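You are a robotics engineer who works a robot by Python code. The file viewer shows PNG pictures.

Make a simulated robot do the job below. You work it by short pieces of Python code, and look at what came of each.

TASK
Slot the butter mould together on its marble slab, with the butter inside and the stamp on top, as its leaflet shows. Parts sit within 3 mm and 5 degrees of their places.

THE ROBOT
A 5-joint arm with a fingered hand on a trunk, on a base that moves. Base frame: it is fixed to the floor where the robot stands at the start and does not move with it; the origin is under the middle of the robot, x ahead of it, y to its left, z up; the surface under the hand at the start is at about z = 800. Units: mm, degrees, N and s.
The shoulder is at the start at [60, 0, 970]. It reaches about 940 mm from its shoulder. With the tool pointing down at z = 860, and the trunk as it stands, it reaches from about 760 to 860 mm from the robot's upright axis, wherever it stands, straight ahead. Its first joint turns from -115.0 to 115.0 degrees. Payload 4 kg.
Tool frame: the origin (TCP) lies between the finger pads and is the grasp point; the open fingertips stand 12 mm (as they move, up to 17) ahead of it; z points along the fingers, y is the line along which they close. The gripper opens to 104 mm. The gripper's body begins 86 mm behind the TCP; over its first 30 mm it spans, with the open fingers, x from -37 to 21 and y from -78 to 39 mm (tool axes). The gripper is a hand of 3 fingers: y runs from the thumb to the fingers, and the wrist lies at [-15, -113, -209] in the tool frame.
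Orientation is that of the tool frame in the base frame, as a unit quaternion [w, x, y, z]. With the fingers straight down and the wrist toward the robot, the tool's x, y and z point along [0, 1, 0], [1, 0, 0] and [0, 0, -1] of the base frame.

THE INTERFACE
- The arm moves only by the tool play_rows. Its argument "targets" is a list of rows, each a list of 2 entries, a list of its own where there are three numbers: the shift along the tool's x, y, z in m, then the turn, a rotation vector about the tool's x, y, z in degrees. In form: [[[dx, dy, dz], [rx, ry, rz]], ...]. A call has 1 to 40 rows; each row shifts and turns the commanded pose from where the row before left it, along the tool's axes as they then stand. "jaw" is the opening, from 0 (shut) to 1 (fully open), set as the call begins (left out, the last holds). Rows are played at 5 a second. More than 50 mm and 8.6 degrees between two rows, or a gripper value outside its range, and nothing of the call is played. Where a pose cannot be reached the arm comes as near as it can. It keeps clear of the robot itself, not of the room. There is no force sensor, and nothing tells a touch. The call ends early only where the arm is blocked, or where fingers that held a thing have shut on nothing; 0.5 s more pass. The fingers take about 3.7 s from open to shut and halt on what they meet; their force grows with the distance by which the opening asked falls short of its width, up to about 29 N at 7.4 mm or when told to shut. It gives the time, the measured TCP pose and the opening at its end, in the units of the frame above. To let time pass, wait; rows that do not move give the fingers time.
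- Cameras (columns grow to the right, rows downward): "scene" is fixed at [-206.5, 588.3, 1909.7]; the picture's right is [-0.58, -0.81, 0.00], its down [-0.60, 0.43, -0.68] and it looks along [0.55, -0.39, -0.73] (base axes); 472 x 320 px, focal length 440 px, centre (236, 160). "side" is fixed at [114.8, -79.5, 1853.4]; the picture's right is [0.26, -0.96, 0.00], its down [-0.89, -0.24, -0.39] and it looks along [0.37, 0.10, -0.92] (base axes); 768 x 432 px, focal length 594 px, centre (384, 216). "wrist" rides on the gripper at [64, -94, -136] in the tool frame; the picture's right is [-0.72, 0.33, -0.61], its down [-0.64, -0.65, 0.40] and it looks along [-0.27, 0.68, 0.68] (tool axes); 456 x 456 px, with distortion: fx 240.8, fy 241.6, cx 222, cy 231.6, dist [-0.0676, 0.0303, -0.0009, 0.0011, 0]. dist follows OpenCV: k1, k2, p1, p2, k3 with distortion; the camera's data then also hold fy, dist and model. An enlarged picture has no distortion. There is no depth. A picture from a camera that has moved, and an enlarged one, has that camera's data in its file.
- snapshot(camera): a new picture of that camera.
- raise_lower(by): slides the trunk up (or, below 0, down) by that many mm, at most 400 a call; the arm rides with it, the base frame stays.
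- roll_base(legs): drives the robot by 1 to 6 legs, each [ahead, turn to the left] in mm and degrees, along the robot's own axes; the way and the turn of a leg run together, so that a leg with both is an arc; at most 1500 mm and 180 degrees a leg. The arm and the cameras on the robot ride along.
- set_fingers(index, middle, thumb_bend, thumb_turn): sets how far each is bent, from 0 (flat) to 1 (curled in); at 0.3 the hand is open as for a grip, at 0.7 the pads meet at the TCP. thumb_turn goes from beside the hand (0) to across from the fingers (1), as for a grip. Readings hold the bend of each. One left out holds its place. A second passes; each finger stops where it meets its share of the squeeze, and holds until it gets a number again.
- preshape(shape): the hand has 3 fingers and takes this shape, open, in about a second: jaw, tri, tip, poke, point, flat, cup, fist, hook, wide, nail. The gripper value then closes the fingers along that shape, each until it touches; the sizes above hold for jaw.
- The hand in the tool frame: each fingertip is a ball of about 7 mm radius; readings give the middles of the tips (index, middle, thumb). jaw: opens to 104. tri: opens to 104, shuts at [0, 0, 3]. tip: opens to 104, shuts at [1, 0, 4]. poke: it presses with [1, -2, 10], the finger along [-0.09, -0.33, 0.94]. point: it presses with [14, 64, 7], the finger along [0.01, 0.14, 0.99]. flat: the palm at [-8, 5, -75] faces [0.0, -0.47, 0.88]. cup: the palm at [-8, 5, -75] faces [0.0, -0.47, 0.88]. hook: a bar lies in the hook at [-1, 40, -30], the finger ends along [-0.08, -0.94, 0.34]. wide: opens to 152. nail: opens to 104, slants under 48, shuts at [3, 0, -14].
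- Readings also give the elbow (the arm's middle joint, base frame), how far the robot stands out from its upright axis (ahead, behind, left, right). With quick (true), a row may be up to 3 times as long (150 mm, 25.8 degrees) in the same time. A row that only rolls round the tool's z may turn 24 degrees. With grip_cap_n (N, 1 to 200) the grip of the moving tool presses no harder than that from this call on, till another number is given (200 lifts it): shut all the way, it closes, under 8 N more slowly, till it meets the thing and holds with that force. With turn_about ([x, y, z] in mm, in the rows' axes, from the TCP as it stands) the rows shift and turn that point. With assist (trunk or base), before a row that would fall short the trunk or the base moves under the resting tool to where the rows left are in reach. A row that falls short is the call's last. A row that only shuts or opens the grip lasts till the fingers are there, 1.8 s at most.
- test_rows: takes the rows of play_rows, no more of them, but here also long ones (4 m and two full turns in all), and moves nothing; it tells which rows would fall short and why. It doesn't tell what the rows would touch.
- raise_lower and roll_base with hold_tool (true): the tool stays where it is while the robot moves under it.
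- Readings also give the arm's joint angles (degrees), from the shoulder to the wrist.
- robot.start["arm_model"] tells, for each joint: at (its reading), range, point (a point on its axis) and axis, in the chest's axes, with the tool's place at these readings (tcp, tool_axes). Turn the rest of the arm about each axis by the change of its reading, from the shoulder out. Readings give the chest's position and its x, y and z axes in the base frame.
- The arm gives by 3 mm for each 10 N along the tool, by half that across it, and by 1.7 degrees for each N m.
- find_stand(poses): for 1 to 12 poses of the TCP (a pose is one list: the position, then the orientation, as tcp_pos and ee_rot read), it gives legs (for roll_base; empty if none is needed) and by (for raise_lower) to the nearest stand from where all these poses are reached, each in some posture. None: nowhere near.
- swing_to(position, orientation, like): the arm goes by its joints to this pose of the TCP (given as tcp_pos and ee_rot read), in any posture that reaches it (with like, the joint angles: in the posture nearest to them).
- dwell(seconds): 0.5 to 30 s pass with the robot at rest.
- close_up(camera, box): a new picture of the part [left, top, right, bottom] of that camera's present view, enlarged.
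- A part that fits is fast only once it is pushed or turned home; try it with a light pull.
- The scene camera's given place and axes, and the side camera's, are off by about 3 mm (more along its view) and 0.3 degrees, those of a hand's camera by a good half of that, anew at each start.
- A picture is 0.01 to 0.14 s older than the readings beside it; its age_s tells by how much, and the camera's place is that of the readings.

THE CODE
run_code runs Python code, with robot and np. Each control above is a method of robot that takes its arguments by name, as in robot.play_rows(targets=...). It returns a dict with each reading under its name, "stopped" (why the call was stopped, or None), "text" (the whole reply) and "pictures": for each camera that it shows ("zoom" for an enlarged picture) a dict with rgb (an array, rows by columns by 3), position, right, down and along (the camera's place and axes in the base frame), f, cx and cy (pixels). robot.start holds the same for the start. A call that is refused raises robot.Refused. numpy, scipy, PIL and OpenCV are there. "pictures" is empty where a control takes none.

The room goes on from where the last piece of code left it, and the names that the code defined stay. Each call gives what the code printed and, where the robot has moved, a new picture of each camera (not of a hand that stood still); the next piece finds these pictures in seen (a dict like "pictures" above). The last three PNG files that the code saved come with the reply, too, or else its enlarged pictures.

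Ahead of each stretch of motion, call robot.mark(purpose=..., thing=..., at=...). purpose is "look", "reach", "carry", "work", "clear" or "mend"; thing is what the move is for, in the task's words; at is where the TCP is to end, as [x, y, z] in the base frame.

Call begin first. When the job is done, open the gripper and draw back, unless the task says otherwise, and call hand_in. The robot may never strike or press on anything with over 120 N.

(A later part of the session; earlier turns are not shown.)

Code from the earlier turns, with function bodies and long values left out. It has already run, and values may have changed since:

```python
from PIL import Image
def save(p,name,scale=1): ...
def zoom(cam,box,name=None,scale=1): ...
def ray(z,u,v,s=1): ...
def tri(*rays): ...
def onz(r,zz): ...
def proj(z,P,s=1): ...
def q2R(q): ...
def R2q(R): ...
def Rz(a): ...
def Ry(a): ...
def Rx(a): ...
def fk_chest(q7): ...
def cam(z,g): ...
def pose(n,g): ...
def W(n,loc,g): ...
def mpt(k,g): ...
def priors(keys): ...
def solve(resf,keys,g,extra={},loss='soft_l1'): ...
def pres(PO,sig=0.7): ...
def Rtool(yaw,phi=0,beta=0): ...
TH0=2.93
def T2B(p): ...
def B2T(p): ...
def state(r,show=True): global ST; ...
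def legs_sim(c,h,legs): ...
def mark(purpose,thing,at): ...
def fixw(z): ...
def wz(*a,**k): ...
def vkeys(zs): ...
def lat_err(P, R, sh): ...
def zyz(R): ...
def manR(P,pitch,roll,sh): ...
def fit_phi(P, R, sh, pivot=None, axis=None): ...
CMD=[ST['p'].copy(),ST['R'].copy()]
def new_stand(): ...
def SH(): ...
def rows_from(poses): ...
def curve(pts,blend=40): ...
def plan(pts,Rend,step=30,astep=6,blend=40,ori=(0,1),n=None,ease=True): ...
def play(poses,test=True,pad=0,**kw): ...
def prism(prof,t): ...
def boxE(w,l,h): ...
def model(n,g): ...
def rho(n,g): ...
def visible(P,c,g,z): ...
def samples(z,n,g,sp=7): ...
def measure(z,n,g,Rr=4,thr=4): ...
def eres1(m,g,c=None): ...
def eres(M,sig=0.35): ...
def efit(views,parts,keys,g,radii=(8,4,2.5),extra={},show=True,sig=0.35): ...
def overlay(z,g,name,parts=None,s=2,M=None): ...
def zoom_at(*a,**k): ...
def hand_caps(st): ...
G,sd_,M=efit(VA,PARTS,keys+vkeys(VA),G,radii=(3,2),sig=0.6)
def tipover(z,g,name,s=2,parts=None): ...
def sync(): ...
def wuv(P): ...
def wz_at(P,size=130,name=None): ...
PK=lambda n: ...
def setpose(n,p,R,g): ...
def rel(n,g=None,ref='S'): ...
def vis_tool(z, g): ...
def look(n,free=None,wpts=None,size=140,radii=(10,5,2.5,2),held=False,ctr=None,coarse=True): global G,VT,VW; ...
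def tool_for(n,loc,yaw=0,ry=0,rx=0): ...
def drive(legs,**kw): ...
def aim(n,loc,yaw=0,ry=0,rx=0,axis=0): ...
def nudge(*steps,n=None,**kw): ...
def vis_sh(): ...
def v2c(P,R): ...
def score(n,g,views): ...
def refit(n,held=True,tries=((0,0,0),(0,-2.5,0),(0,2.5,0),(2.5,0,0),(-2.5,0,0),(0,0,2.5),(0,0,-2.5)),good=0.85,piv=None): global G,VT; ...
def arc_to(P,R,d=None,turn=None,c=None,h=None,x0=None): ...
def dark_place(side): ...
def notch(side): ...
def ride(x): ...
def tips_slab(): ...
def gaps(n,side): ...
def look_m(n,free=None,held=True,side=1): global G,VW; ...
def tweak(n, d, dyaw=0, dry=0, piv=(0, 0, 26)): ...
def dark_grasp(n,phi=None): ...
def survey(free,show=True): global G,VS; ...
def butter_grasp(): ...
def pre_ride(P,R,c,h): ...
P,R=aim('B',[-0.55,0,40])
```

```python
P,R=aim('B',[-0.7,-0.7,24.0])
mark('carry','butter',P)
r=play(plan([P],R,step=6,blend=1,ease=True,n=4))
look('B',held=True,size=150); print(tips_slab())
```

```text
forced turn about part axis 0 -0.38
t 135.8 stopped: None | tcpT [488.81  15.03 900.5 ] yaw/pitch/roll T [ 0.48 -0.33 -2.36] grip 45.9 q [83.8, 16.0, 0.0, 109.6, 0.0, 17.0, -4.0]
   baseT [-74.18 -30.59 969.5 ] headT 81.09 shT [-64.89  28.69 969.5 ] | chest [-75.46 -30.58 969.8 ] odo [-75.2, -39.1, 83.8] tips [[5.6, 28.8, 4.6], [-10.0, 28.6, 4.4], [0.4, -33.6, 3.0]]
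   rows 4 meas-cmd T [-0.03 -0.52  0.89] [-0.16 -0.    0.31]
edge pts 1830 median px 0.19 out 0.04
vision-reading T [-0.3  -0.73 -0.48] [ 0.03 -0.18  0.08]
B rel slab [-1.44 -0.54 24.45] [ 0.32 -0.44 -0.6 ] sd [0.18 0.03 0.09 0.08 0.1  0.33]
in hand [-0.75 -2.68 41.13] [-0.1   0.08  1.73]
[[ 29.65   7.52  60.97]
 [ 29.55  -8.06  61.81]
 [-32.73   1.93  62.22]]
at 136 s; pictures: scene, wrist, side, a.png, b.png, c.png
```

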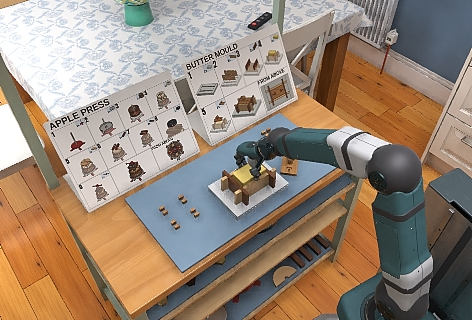

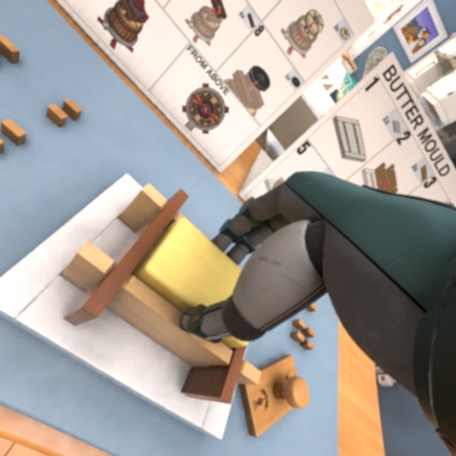

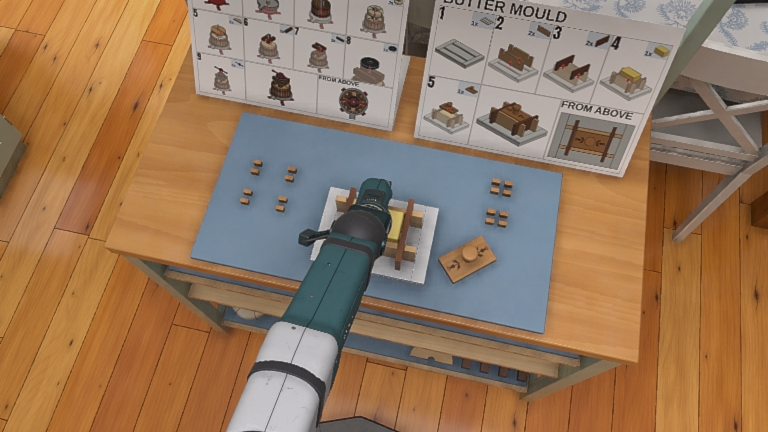

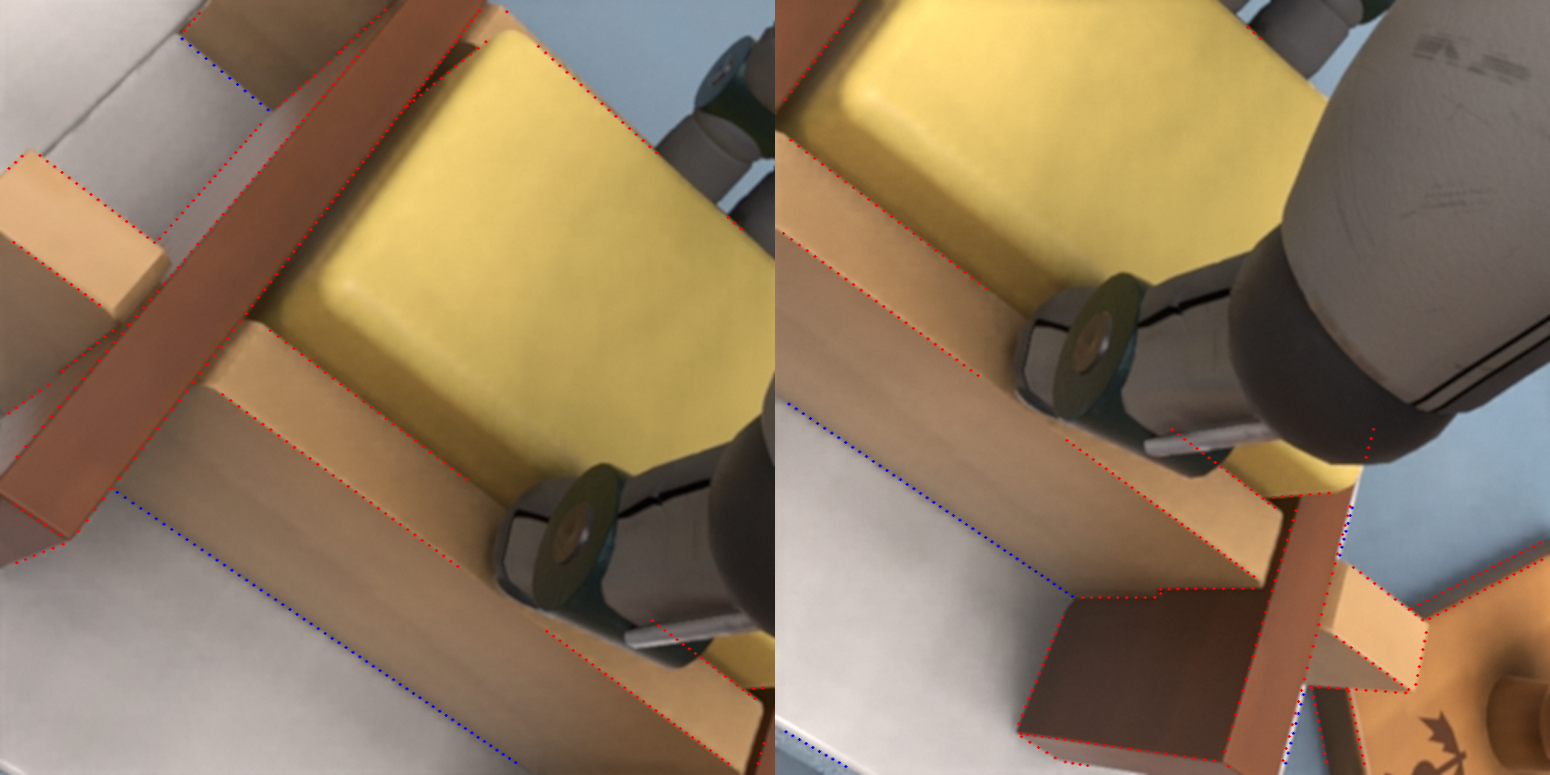

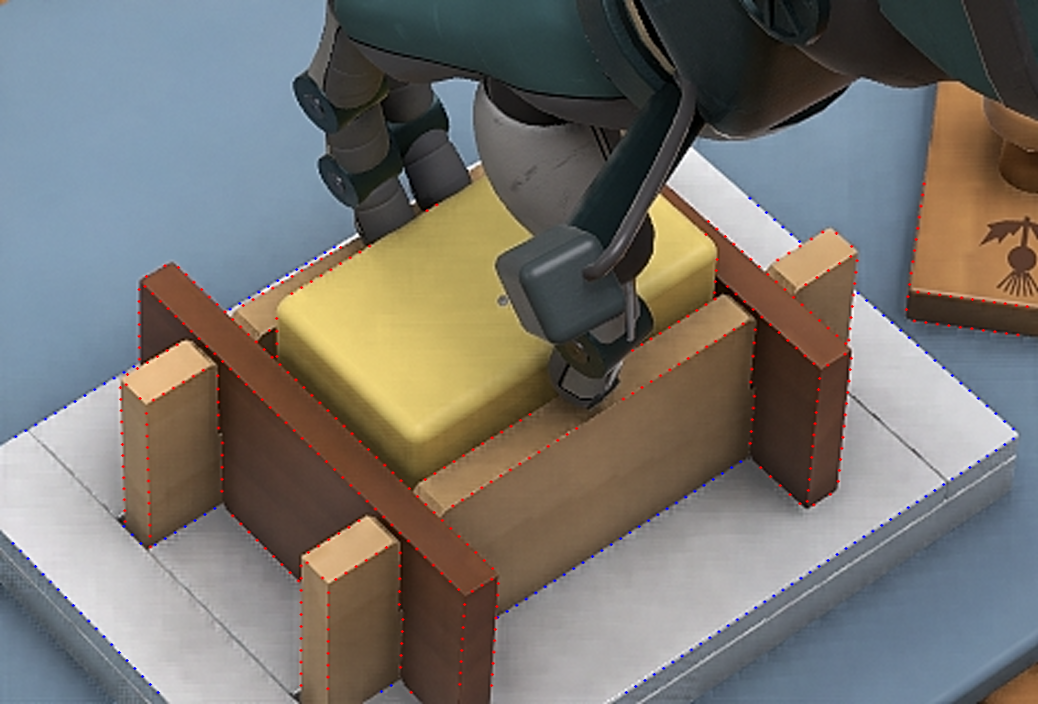

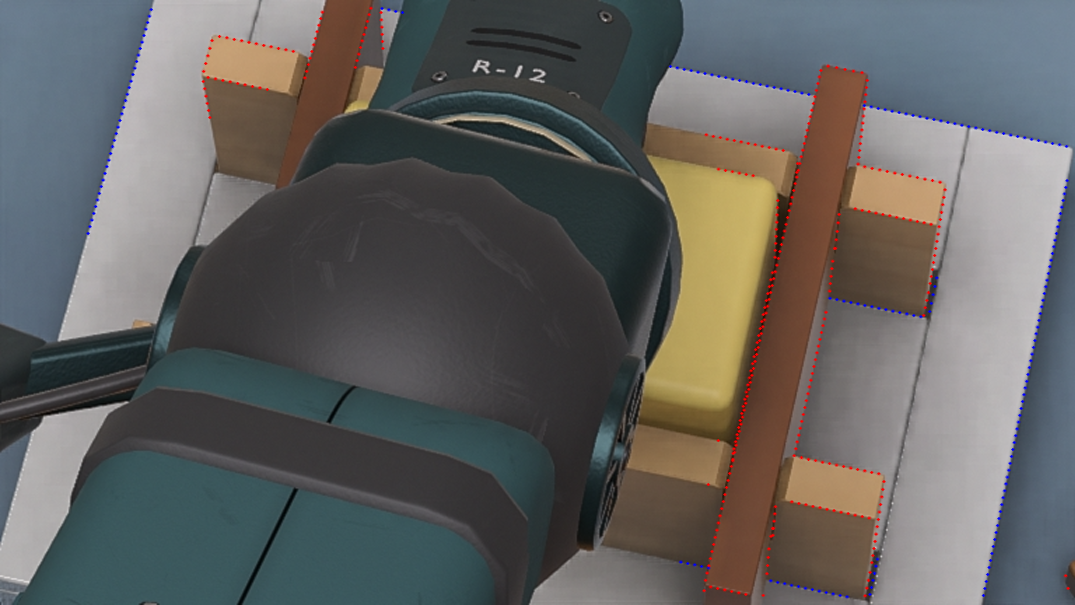

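```python
mark('clear','butter',CMD[0]+[0,0,35])
r=play([],test=False,pad=1,jaw=0.57)
ps,Rs=pose('S',G); setpose('B',ps+Rs@np.array([-1,-0.5,G['SH']]),Rs,G)
look('B',held=False,size=150,ctr=W('S',[0,0,60],G)); print(tips_slab())
```

```text
t 136.8 stopped: None | tcpT [489.01  15.02 900.5 ] yaw/pitch/roll T [ 0.48 -0.33 -2.36] grip 59.9 q [83.8, 16.1, 0.0, 109.6, 0.0, 17.0, -4.0]
   baseT [-73.86 -30.6  970.47] headT 81.09 shT [-64.57  28.67 970.47] | chest [-75.56 -30.58 969.8 ] odo [-75.2, -39.1, 83.8] tips [[6.8, 36.7, 3.2], [-10.8, 37.5, 4.6], [-0.2, -38.1, 2.8]]
   rows 1 meas-cmd T [ 0.17 -0.53  0.89] [-0.16 -0.    0.31]
edge pts 1953 median px 0.19 out 0.05
vision-reading T [-0.41 -0.76 -0.33] [ 0.1  -0.22  0.11]
B rel slab [-3.84 -2.55  2.  ] [0.85 1.06 1.03] sd [1.91 0.28 1.29 0.52 0.64 2.47]
in hand [-1.86 -5.43 63.75] [0.46 1.59 3.3 ]
[[ 37.62   8.82  62.57]
 [ 38.56  -8.81  61.88]
 [-37.13   1.25  62.53]]
at 137 s; pictures: scene, wrist, side, a.png, b.png, c.png
```

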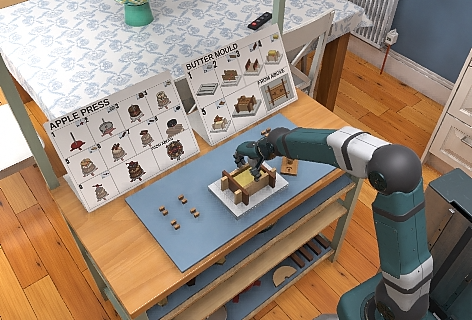

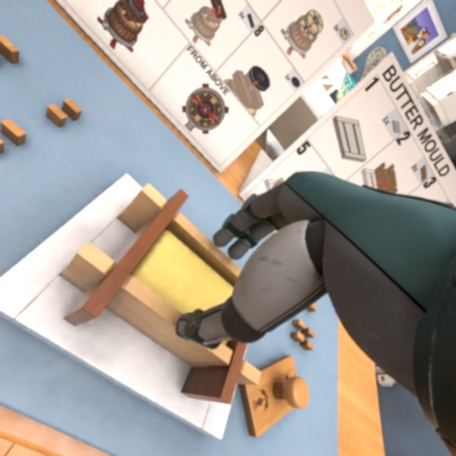

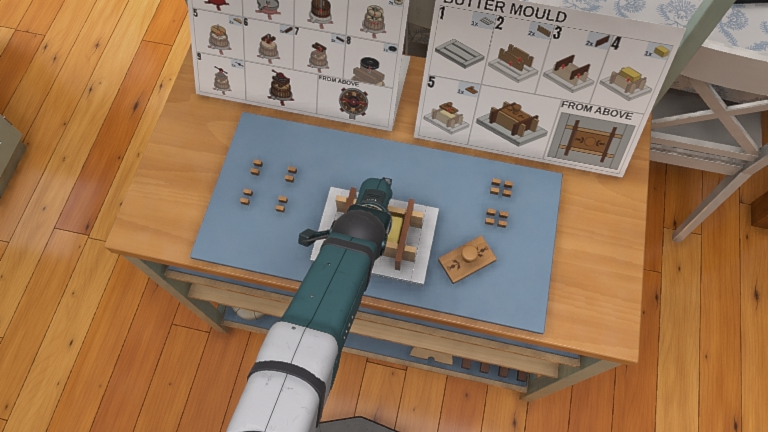

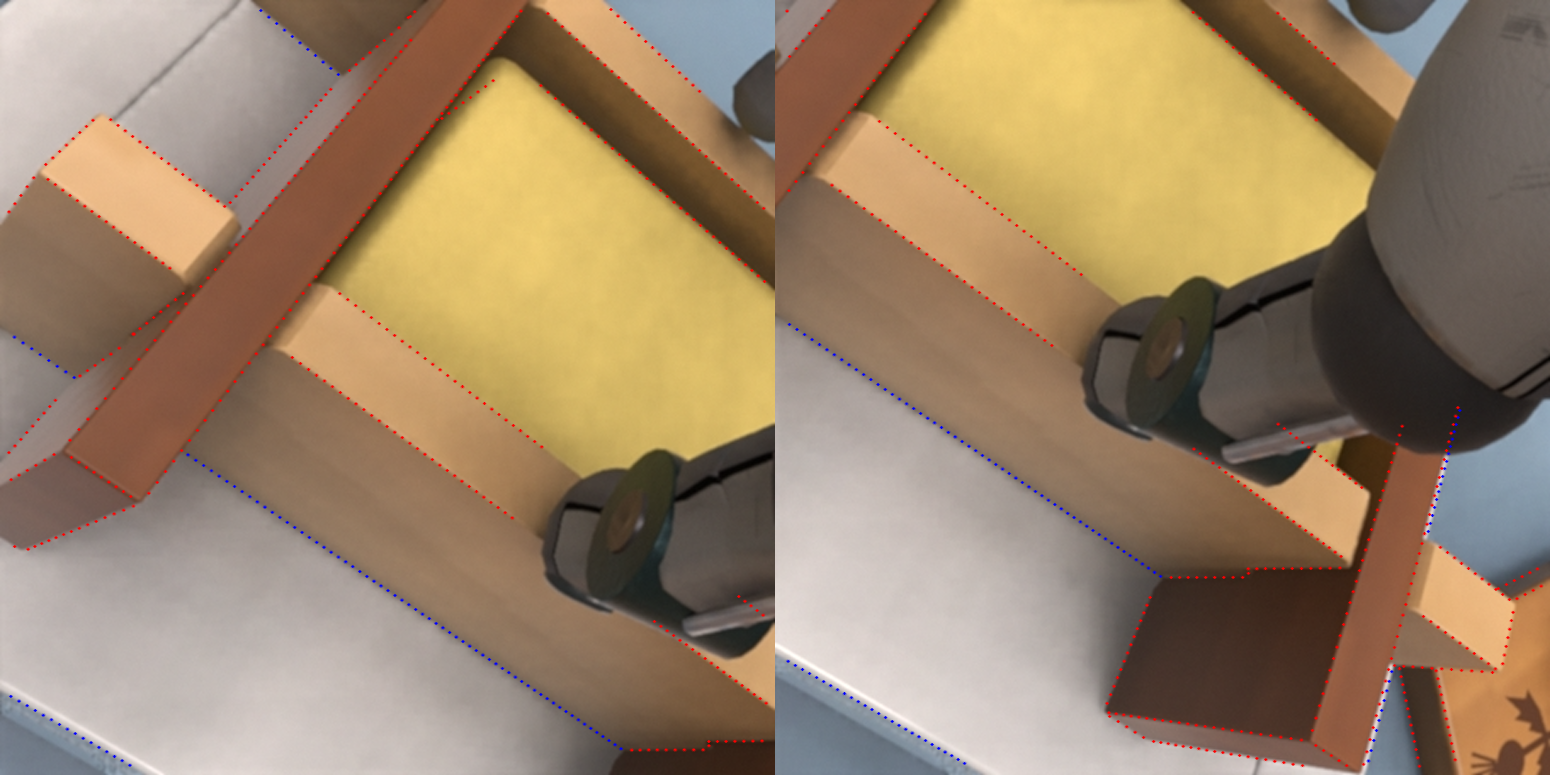

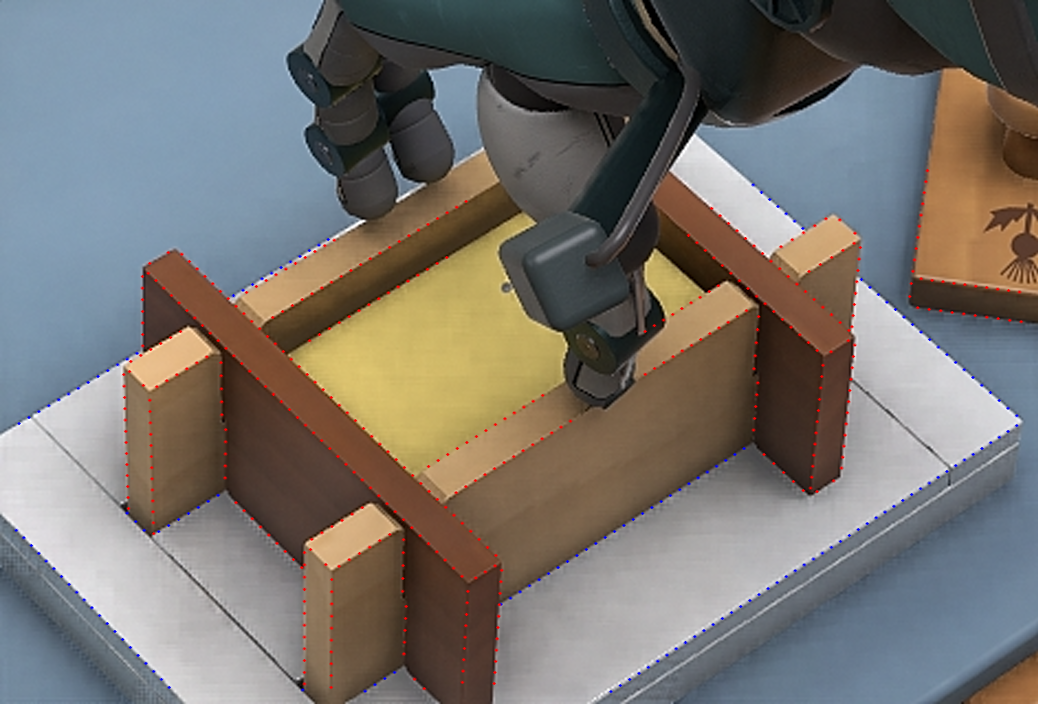

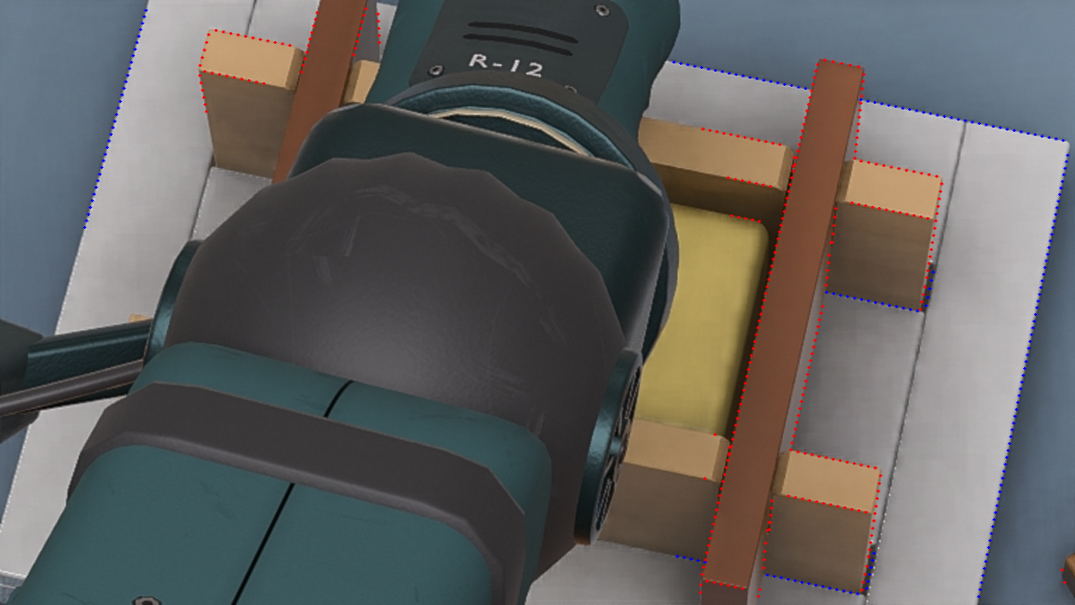

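```python
setpose('B',ps+Rs@np.array([-1,-0.5,G['SH']]),Rs,G)
print(robot.start['arm_model'] if False else [ (j['range']) for j in robot.start['arm_model']['joints']] if 'joints' in robot.start['arm_model'] else robot.start['arm_model'])
def stampgrasp(yawT,phi=0):
    R=Rtool(yawT+TH0,phi); k=W('T',[0,0,G['KH']-7],G); return k-R@np.array([-1.5,-1.5,3.7]),R
def stampplace(P,R,z=44):
    p,Rt=pose('T',G); ps,Rs=pose('S',G); Q=Rs@Rt.T; return ps+Rs@np.array([-0.55,0,G['SH']+z])+Q@(P-p),Q@R
for ya in (0,4,8):
  for turn in (10,14,18):
    print('--- yaw',ya,'turn',turn)
    P,R=stampgrasp(ya); x,c,h=arc_to(P,R,turn=turn,x0=[-200,turn])
    P2,R2=stampplace(P,R)
    for j1 in (106,):
        az=lat_err(P2,R2,SH())[1]
        x2,c2,h2=arc_to(P2,R2,turn=az+j1-h,c=np.array([*c,970.]),h=h,x0=[600,-25])
z=zoom_at('scene',W('T',[0,0,25],G)); 
z2=wz_at(W('T',[0,0,25],G),110)
overlay(z,G,'a.png',s=2.2); overlay(z2,G,'b.png',s=2.0)
```

```text
{'at': [35.06, 20.96, 0.0, 82.28, 0.0, 39.77, -0.56], 'range': [[-112.0, 112.0], [-18.0, 155.0], [0.0, 0.0], [2.0, 147.0], [0.0, 0.0], [-115.0, 115.0], [-172.0, 172.0]], 'point': [[60.0, 0.0, -99.9], [60.0, 0.0, 0.1], [89.8, -20.9, 95.1], [187.9, -89.8, 303.6], [285.3, -158.1, 314.0], [477.5, -292.9, 258.8], [512.0, -317.1, 202.9]], 'axis': [[0.0, 0.0, -1.0], [0.5744, 0.8186, 0.0], [0.0, 0.0, 0.0], [0.5744, 0.8186, 0.0], [0.0, 0.0, 0.0], [0.5744, 0.8186, 0.0], [0.4926, -0.3456, -0.7987]], 'slides': [False, False, False, False, False, False, False], 'tcp': [578.7, -346.0, 49.5], 'tool_axes': [[0.568, 0.823, -0.0058], [0.823, -0.568, -0.0001], [-0.0034, -0.0048, -1.0]]}
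--- yaw 0 turn 10
leg [-205.72   10.  ] baseT [ -88.29 -235.32] headT 91.1 j1 91.1 d 458 clearance 152 umin -89 e 0.0
leg [571.69 -26.38] baseT [ 30.55 318.73] headT 64.7 j1 106.0 d 450 clearance 47 umin -89 e 0.0
--- yaw 0 turn 14
leg [-205.38   14.  ] baseT [ -81.11 -235.09] headT 95.1 j1 95.1 d 455 clearance 152 umin -84 e 0.0
leg [579.3  -30.38] baseT [ 19.35 328.56] headT 64.7 j1 106.0 d 465 clearance 59 umin -85 e -0.0
--- yaw 0 turn 18
leg [-205.08   18.  ] baseT [ -73.96 -234.58] headT 99.1 j1 99.1 d 452 clearance 152 umin -82 e 0.0
leg [587.94 -34.38] baseT [  7.7 338.8] headT 64.7 j1 106.0 d 480 clearance 70 umin -86 e 0.0
--- yaw 4 turn 10
leg [-245.95   10.  ] baseT [ -91.04 -275.4 ] headT 91.1 j1 87.1 d 463 clearance 152 umin -91 e 0.0
leg [574.88 -22.38] baseT [  9.2  286.97] headT 68.7 j1 106.0 d 451 clearance 69 umin -91 e -0.0
--- yaw 4 turn 14
leg [-245.27   14.  ] baseT [ -82.44 -274.86] headT 95.1 j1 91.1 d 459 clearance 152 umin -86 e 0.0
leg [580.68 -26.38] baseT [ -1.28 294.95] headT 68.7 j1 106.0 d 464 clearance 79 umin -87 e 0.0
--- yaw 4 turn 18
leg [-244.71   18.  ] baseT [ -73.9  -274.04] headT 99.1 j1 95.1 d 454 clearance 152 umin -84 e -0.0
leg [587.42 -30.38] baseT [-12.15 303.23] headT 68.7 j1 106.0 d 478 clearance 90 umin -88 e 0.0
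--- yaw 8 turn 10
leg [-287.03   10.  ] baseT [ -93.84 -316.33] headT 91.1 j1 83.1 d 471 clearance 152 umin -94 e 0.0
leg [579.93 -18.38] baseT [-12.41 255.34] headT 72.7 j1 106.0 d 455 clearance 90 umin -94 e -0.0
--- yaw 8 turn 14
leg [-285.81   14.  ] baseT [ -83.79 -315.28] headT 95.1 j1 87.1 d 465 clearance 152 umin -88 e 0.0
leg [583.96 -22.38] baseT [-22.07 261.68] headT 72.7 j1 106.0 d 467 clearance 100 umin -90 e -0.0
--- yaw 8 turn 18
leg [-284.78   18.  ] baseT [ -73.84 -313.95] headT 99.1 j1 91.1 d 459 clearance 152 umin -85 e -0.0
leg [588.88 -26.38] baseT [-32.05 268.24] headT 72.7 j1 106.0 d 479 clearance 110 umin -90 e -0.0
at 137 s; pictures: a.png, b.png
```

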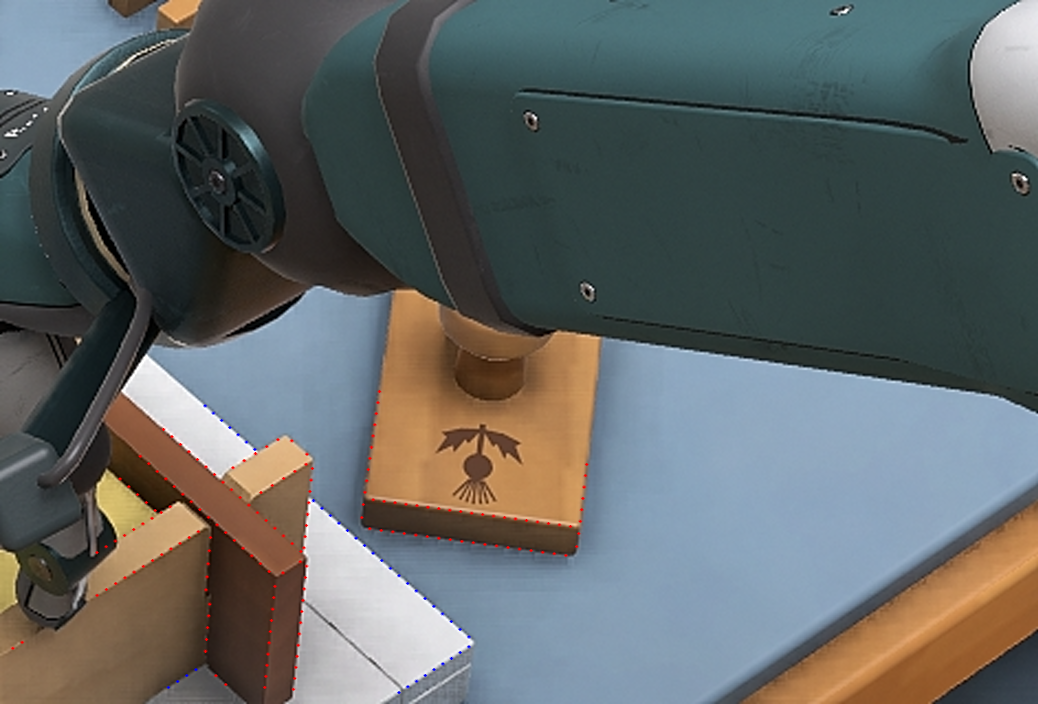

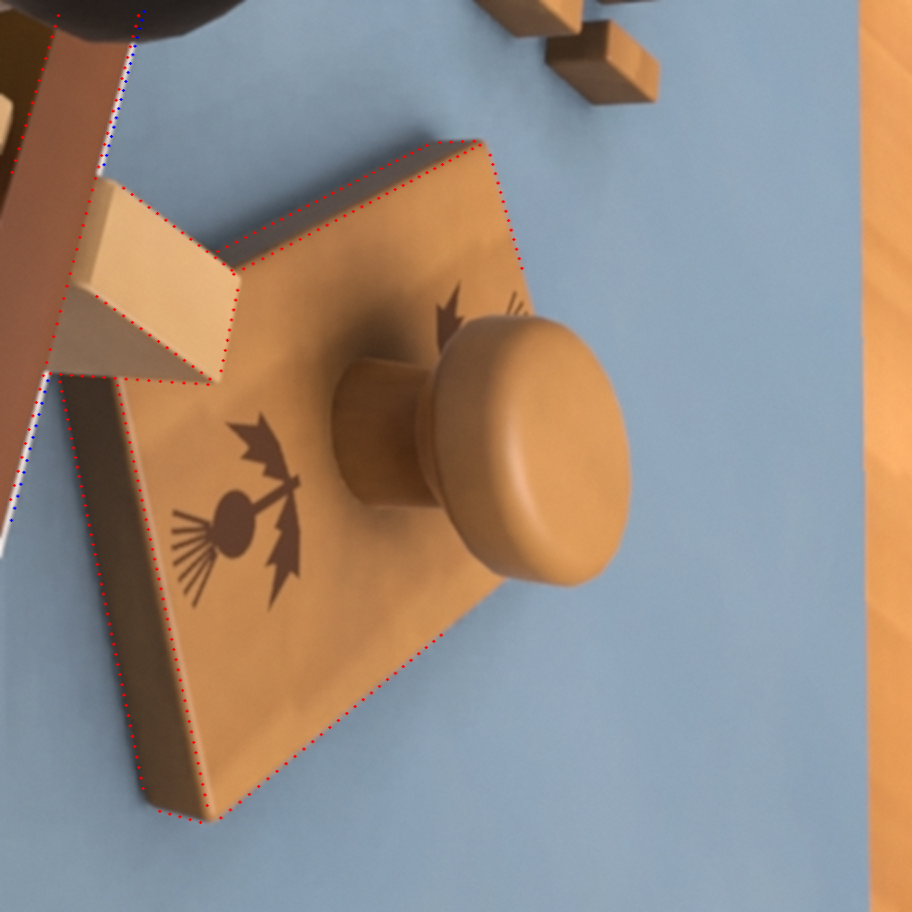

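```python
for ya in (-6,-3,0,3):
    j1=102
    P,R=stampgrasp(ya); turn=lat_err(P,R,SH())[1]+j1-ST['h']
    print('--- yaw',ya,'turn',turn)
    x,c,h=arc_to(P,R,turn=turn,x0=[-200,turn])
    P2,R2=stampplace(P,R); az=lat_err(P2,R2,SH())[1]
    x2,c2,h2=arc_to(P2,R2,turn=az+j1-h,c=np.array([*c,970.]),h=h,x0=[600,-25])
    Pp,Rp=pre_ride(P+[0,0,75],R,c,h); print('pre-ride',B2T(Pp))
print(ST['r'].get('stands_out', {k:v for k,v in ST['r'].items() if k not in('text','pictures')}))
```

```text
--- yaw -6 turn 14.91473598527098
leg [-145.84   14.91] baseT [ -77.96 -175.72] headT 96.0 j1 102.0 d 454 clearance 152 umin -81 e -0.0
leg [571.27 -41.3 ] baseT [ 63.4  365.09] headT 54.7 j1 102.0 d 447 clearance 15 umin -82 e 0.0
pre-ride [ 470.9  -159.79  928.58]
--- yaw -3 turn 17.91473598527098
leg [-175.43   17.91] baseT [ -74.14 -205.05] headT 99.0 j1 102.0 d 452 clearance 152 umin -81 e -0.0
leg [577.04 -41.3 ] baseT [ 39.87 347.95] headT 57.7 j1 102.0 d 455 clearance 38 umin -84 e -0.0
pre-ride [ 468.72 -158.95  928.58]
--- yaw 0 turn 20.91473598527098
leg [-204.89   20.91] baseT [ -68.78 -234.02] headT 102.0 j1 102.0 d 450 clearance 147 umin -81 e -0.0
leg [582.38 -41.3 ] baseT [ 16.91 329.36] headT 60.7 j1 102.0 d 463 clearance 61 umin -86 e -0.0
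pre-ride [ 466.54 -158.12  928.58]
--- yaw 3 turn 23.91473598527098
leg [-234.23   23.91] baseT [ -61.92 -262.54] headT 105.0 j1 102.0 d 447 clearance 140 umin -81 e -0.0
leg [587.28 -41.3 ] baseT [ -5.36 309.32] headT 63.7 j1 102.0 d 471 clearance 83 umin -90 e 0.0
pre-ride [ 464.36 -157.29  928.58]
{'stopped': None, 'clock': 136.8, 'tcp_pos': [487.6, 40.0, 900.5], 'ee_rot': [0.017, 0.686, 0.728, -0.012], 'grip_width': 59.9, 'shape': 'jaw', 'bend': [0.47, 0.47, 0.47, 1.0], 'fingertips': [[6.8, 36.7, 3.2], [-10.8, 37.5, 4.6], [-0.2, -38.1, 2.8]], 'joint angles': [83.8, 16.1, 0.0, 109.6, 0.0, 17.0, -4.0], 'elbow': [63.2, 25.8, 1285.8], "joints allow a turn about the tool's z of": [0.0, 0.0], 'trunk travel left (down, up)': [-483.0, 507.0], 'robot x, y, heading': [-75.2, -39.1, 83.8], 'stands out': [286.0, 286.0, 326.0, 620.0], 'chest position': [-73.9, -34.4, 969.8], 'chest axes': [[0.1048, 0.9945, 0.0], [-0.9945, 0.1048, 0.0], [0.0, 0.0, 1.0]]}
at 137 s; pictures: none, as the robot has not moved
```

```python
P,R=stampgrasp(2); turn=lat_err(P,R,SH())[1]+101.5-ST['h']
x,c,h=arc_to(P,R,turn=turn,x0=[-200,turn])
Pp,Rp=pre_ride(P+[0,0,70],R,c,h); print(B2T(Pp))
mark('reach','stamp',P)
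r=play(plan([CMD[0]+[0,0,30],Pp],Rp,step=32,blend=22),jaw=0.5)
ride(x)
```

```text
leg [-224.5    22.41] baseT [ -65.34 -253.23] headT 103.5 j1 101.5 d 449 clearance 143 umin -81 e -0.0
[ 467.12 -153.09  923.58]
t 138.9 stopped: None | tcpT [ 467.31 -154.59  926.9 ] yaw/pitch/roll T [-20.34   0.04  -0.25] grip 50.7 q [101.6, 15.4, 0.0, 105.8, 0.0, 21.8, -0.3]
   baseT [-73.66 -30.2  970.51] headT 81.02 shT [-64.29  29.07 970.51] | chest [-75.46 -30.58 969.8 ] odo [-75.2, -39.1, 83.8] tips [[6.1, 32.8, 3.8], [-11.5, 32.7, 4.2], [-0.3, -32.8, 3.2]]
   rows 8 meas-cmd T [ 0.19 -1.5   3.32] [-0.22  0.13  0.08]
[ 467.31 -154.59  926.9 ] [ 470.11 -156.5   926.9 ] [ 473.06 -158.2   926.9 ] [ 476.12 -159.65  926.9 ] [ 479.3  -160.86  926.9 ] [ 482.55 -161.82  926.9 ]
at 139 s; pictures: scene, wrist, side
```

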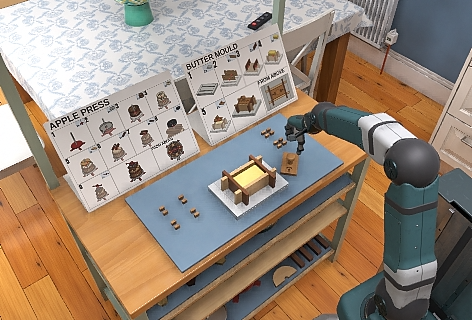

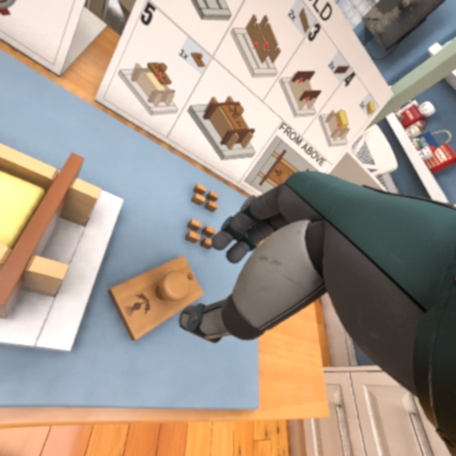

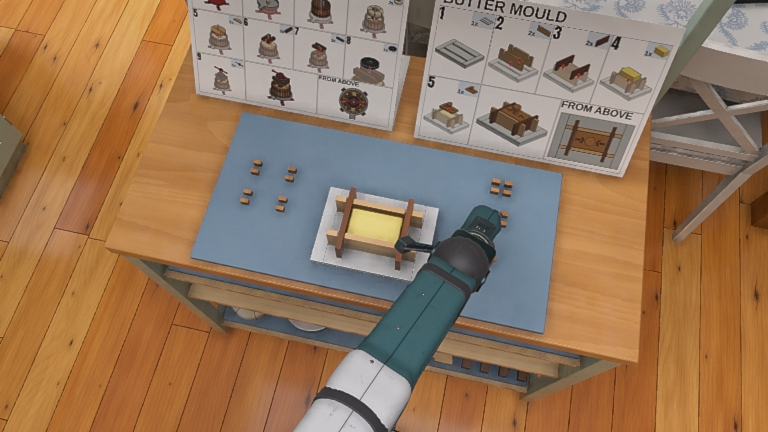

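```python
survey(['L1','L2','D1','D2'])
ks=['Bx','By','Ba','Bz']
g,sd,M=efit(VS,['B'],ks,G,radii=(6,3,2),extra={k:(G[k],5) for k in ks}); print(rel('B',g),sd)
overlay(VS[0],g,'s1.png',s=1.6); overlay(VS[1],g,'s2.png',s=2.4)
zl=robot.close_up(camera='side',box=[420,70,650,180])
Image.fromarray(zl['pictures']['zoom']['rgb']).resize((1400,int(1400*zl['pictures']['zoom']['rgb'].shape[0]/zl['pictures']['zoom']['rgb'].shape[1])),Image.LANCZOS).save('lf.png')
```

```text
edge pts 1868 median px 0.12 out 0.06
L1 rel slab [32.87  0.09 -7.58] [-0.03  0.04 -0.04] sd [0.1  0.04 0.07 0.02 0.05 0.1 ] score 0.91
L2 rel slab [-34.     0.    -7.59] [-0.   -0.07 -0.04] sd [0.09 0.04 0.07 0.02 0.05 0.1 ] score 0.86
D1 rel slab [ -0.69 -53.71   0.51] [89.91  0.15 -0.07] sd [0.05 0.03 0.04 0.02 0.05 0.04] score 0.92
D2 rel slab [-1.   54.44  0.8 ] [90.09 -0.94 -0.02] sd [0.04 0.03 0.04 0.02 0.05 0.04] score 0.83
slab moved [-0.05, -0.0, -0.0]
edge pts 125 median px 0.04 out 0.01
(array([-2.35,  0.1 ,  0.36]), array([0.07, 0.  , 0.  ])) {'Bx': np.float64(0.03406731330754555), 'By': np.float64(0.021278459274214297), 'Ba': np.float64(0.0355161366428618), 'Bz': np.float64(0.06410444907731913)}
at 139 s; pictures: s1.png, s2.png, lf.png
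```

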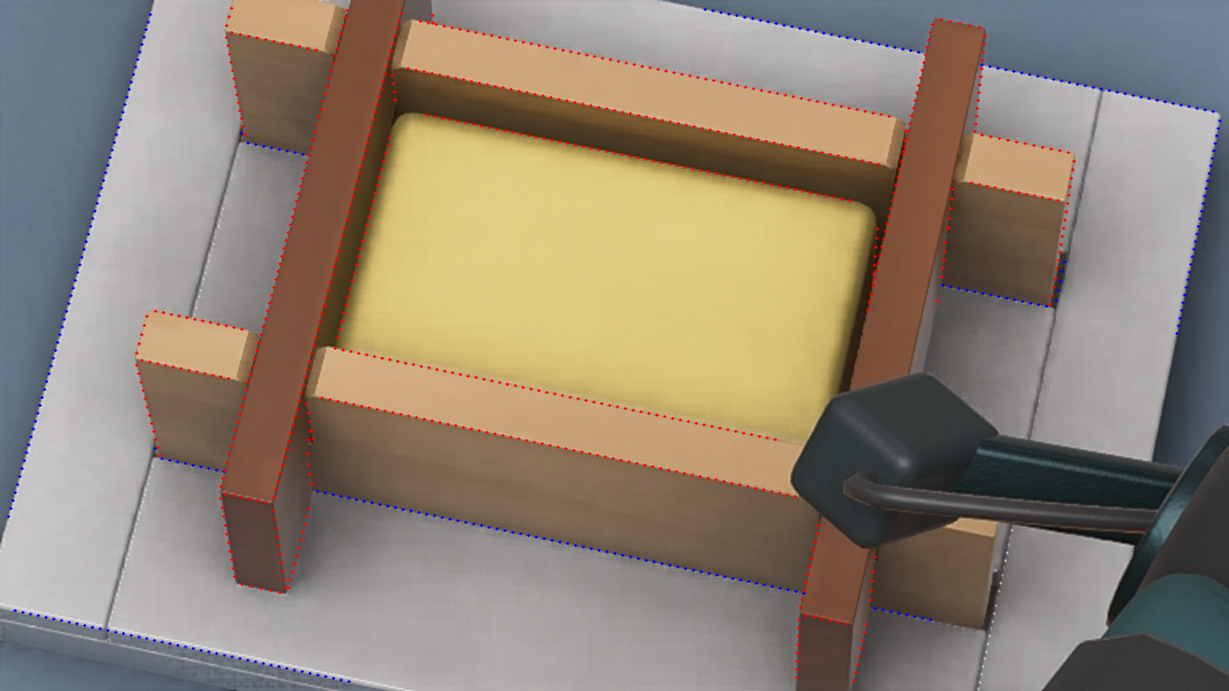

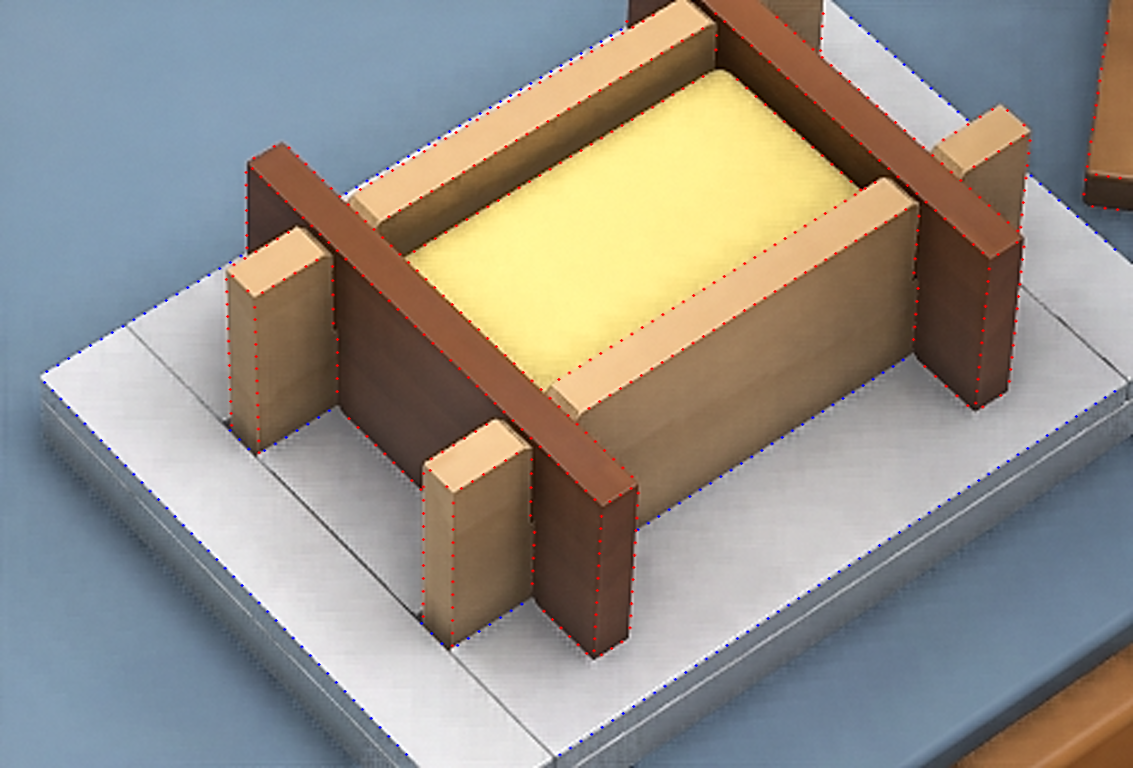

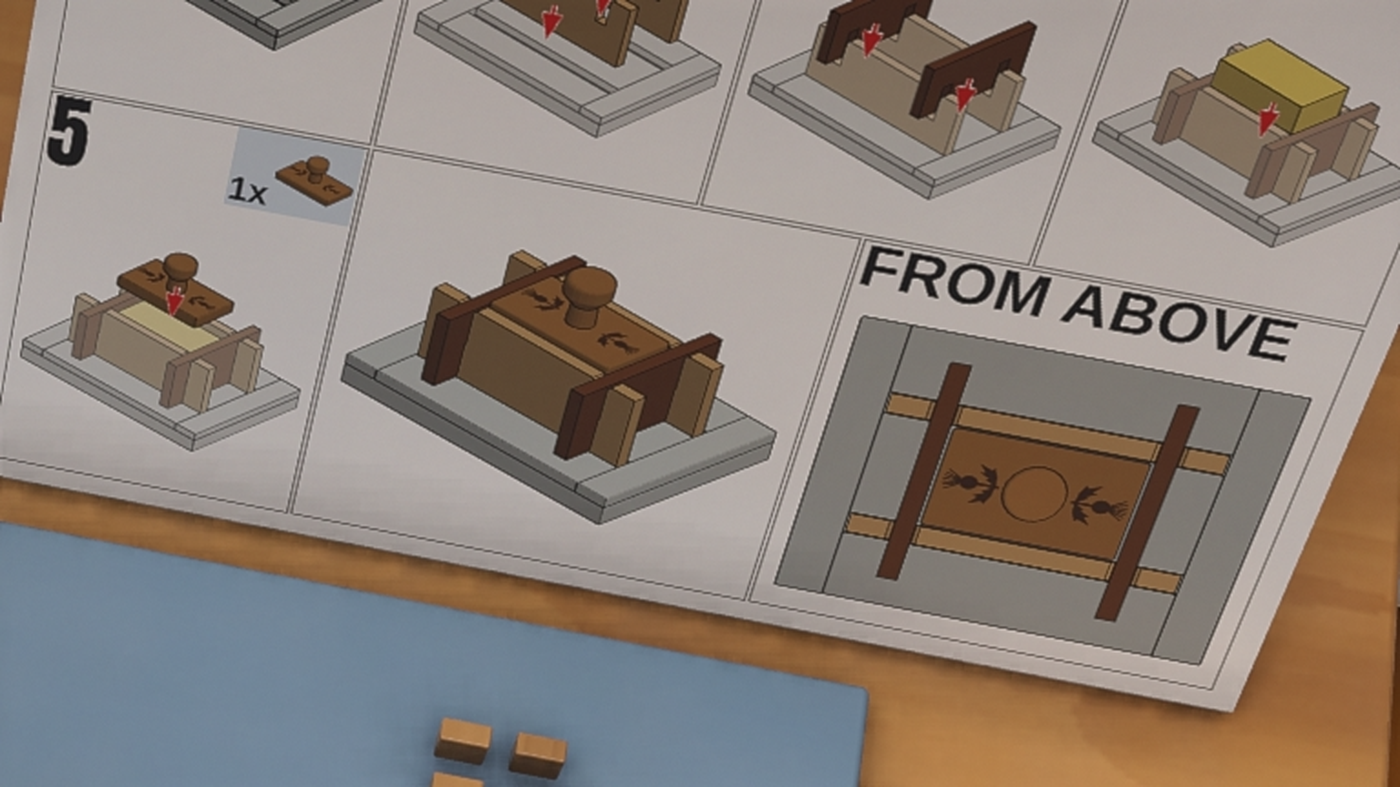

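```python
ks=['Bx','By','Ba']
g2,sd,M=efit(VS,['B'],ks,G,radii=(6,3,2),extra={k:(G[k],5) for k in ks}); print(rel('B',g2)); G=g2
mark('reach','stamp',P)
r=drive([x])
look('T',size=120,wpts=[W('T',[0,0,15],G),W('S',[0,-70,30],G)])
```

```text
edge pts 125 median px 0.11 out 0.02
(array([-2.18,  0.11, -0.  ]), array([0.07, 0.  , 0.  ]))
t 140.8 stopped: None | tcpT [ 479.38 -165.32  926.  ] yaw/pitch/roll T [ 2.34 -0.23 -0.25] grip 50.7 q [101.7, 15.4, 0.0, 105.8, 0.0, 21.7, -0.4]
   baseT [ -68.1  -258.24  969.43] headT 103.72 shT [ -82.33 -199.95  969.43] | chest [ -65.79 -258.37  970.9 ] odo [-58.1, -259.6, 106.9] tips [[6.1, 32.8, 3.8], [-11.5, 32.7, 4.2], [-0.3, -32.8, 3.2]]
   landed off T [-3.42 -5.21  0.  ] head 0.28
edge pts 1163 median px 0.20 out 0.05
vision-reading T [2.63 0.33 0.09] [0.16 0.05 0.21]
T rel slab [  -7.24 -174.21  -21.8 ] [41.38 -1.02 -0.24] sd [0.04 0.03 0.08 0.03 0.07 0.18]
in hand [  3.41  -1.42 113.4 ] [38.97 -0.93 -0.05]
at 141 s; pictures: scene, wrist, side, a.png, b.png, c.png
```

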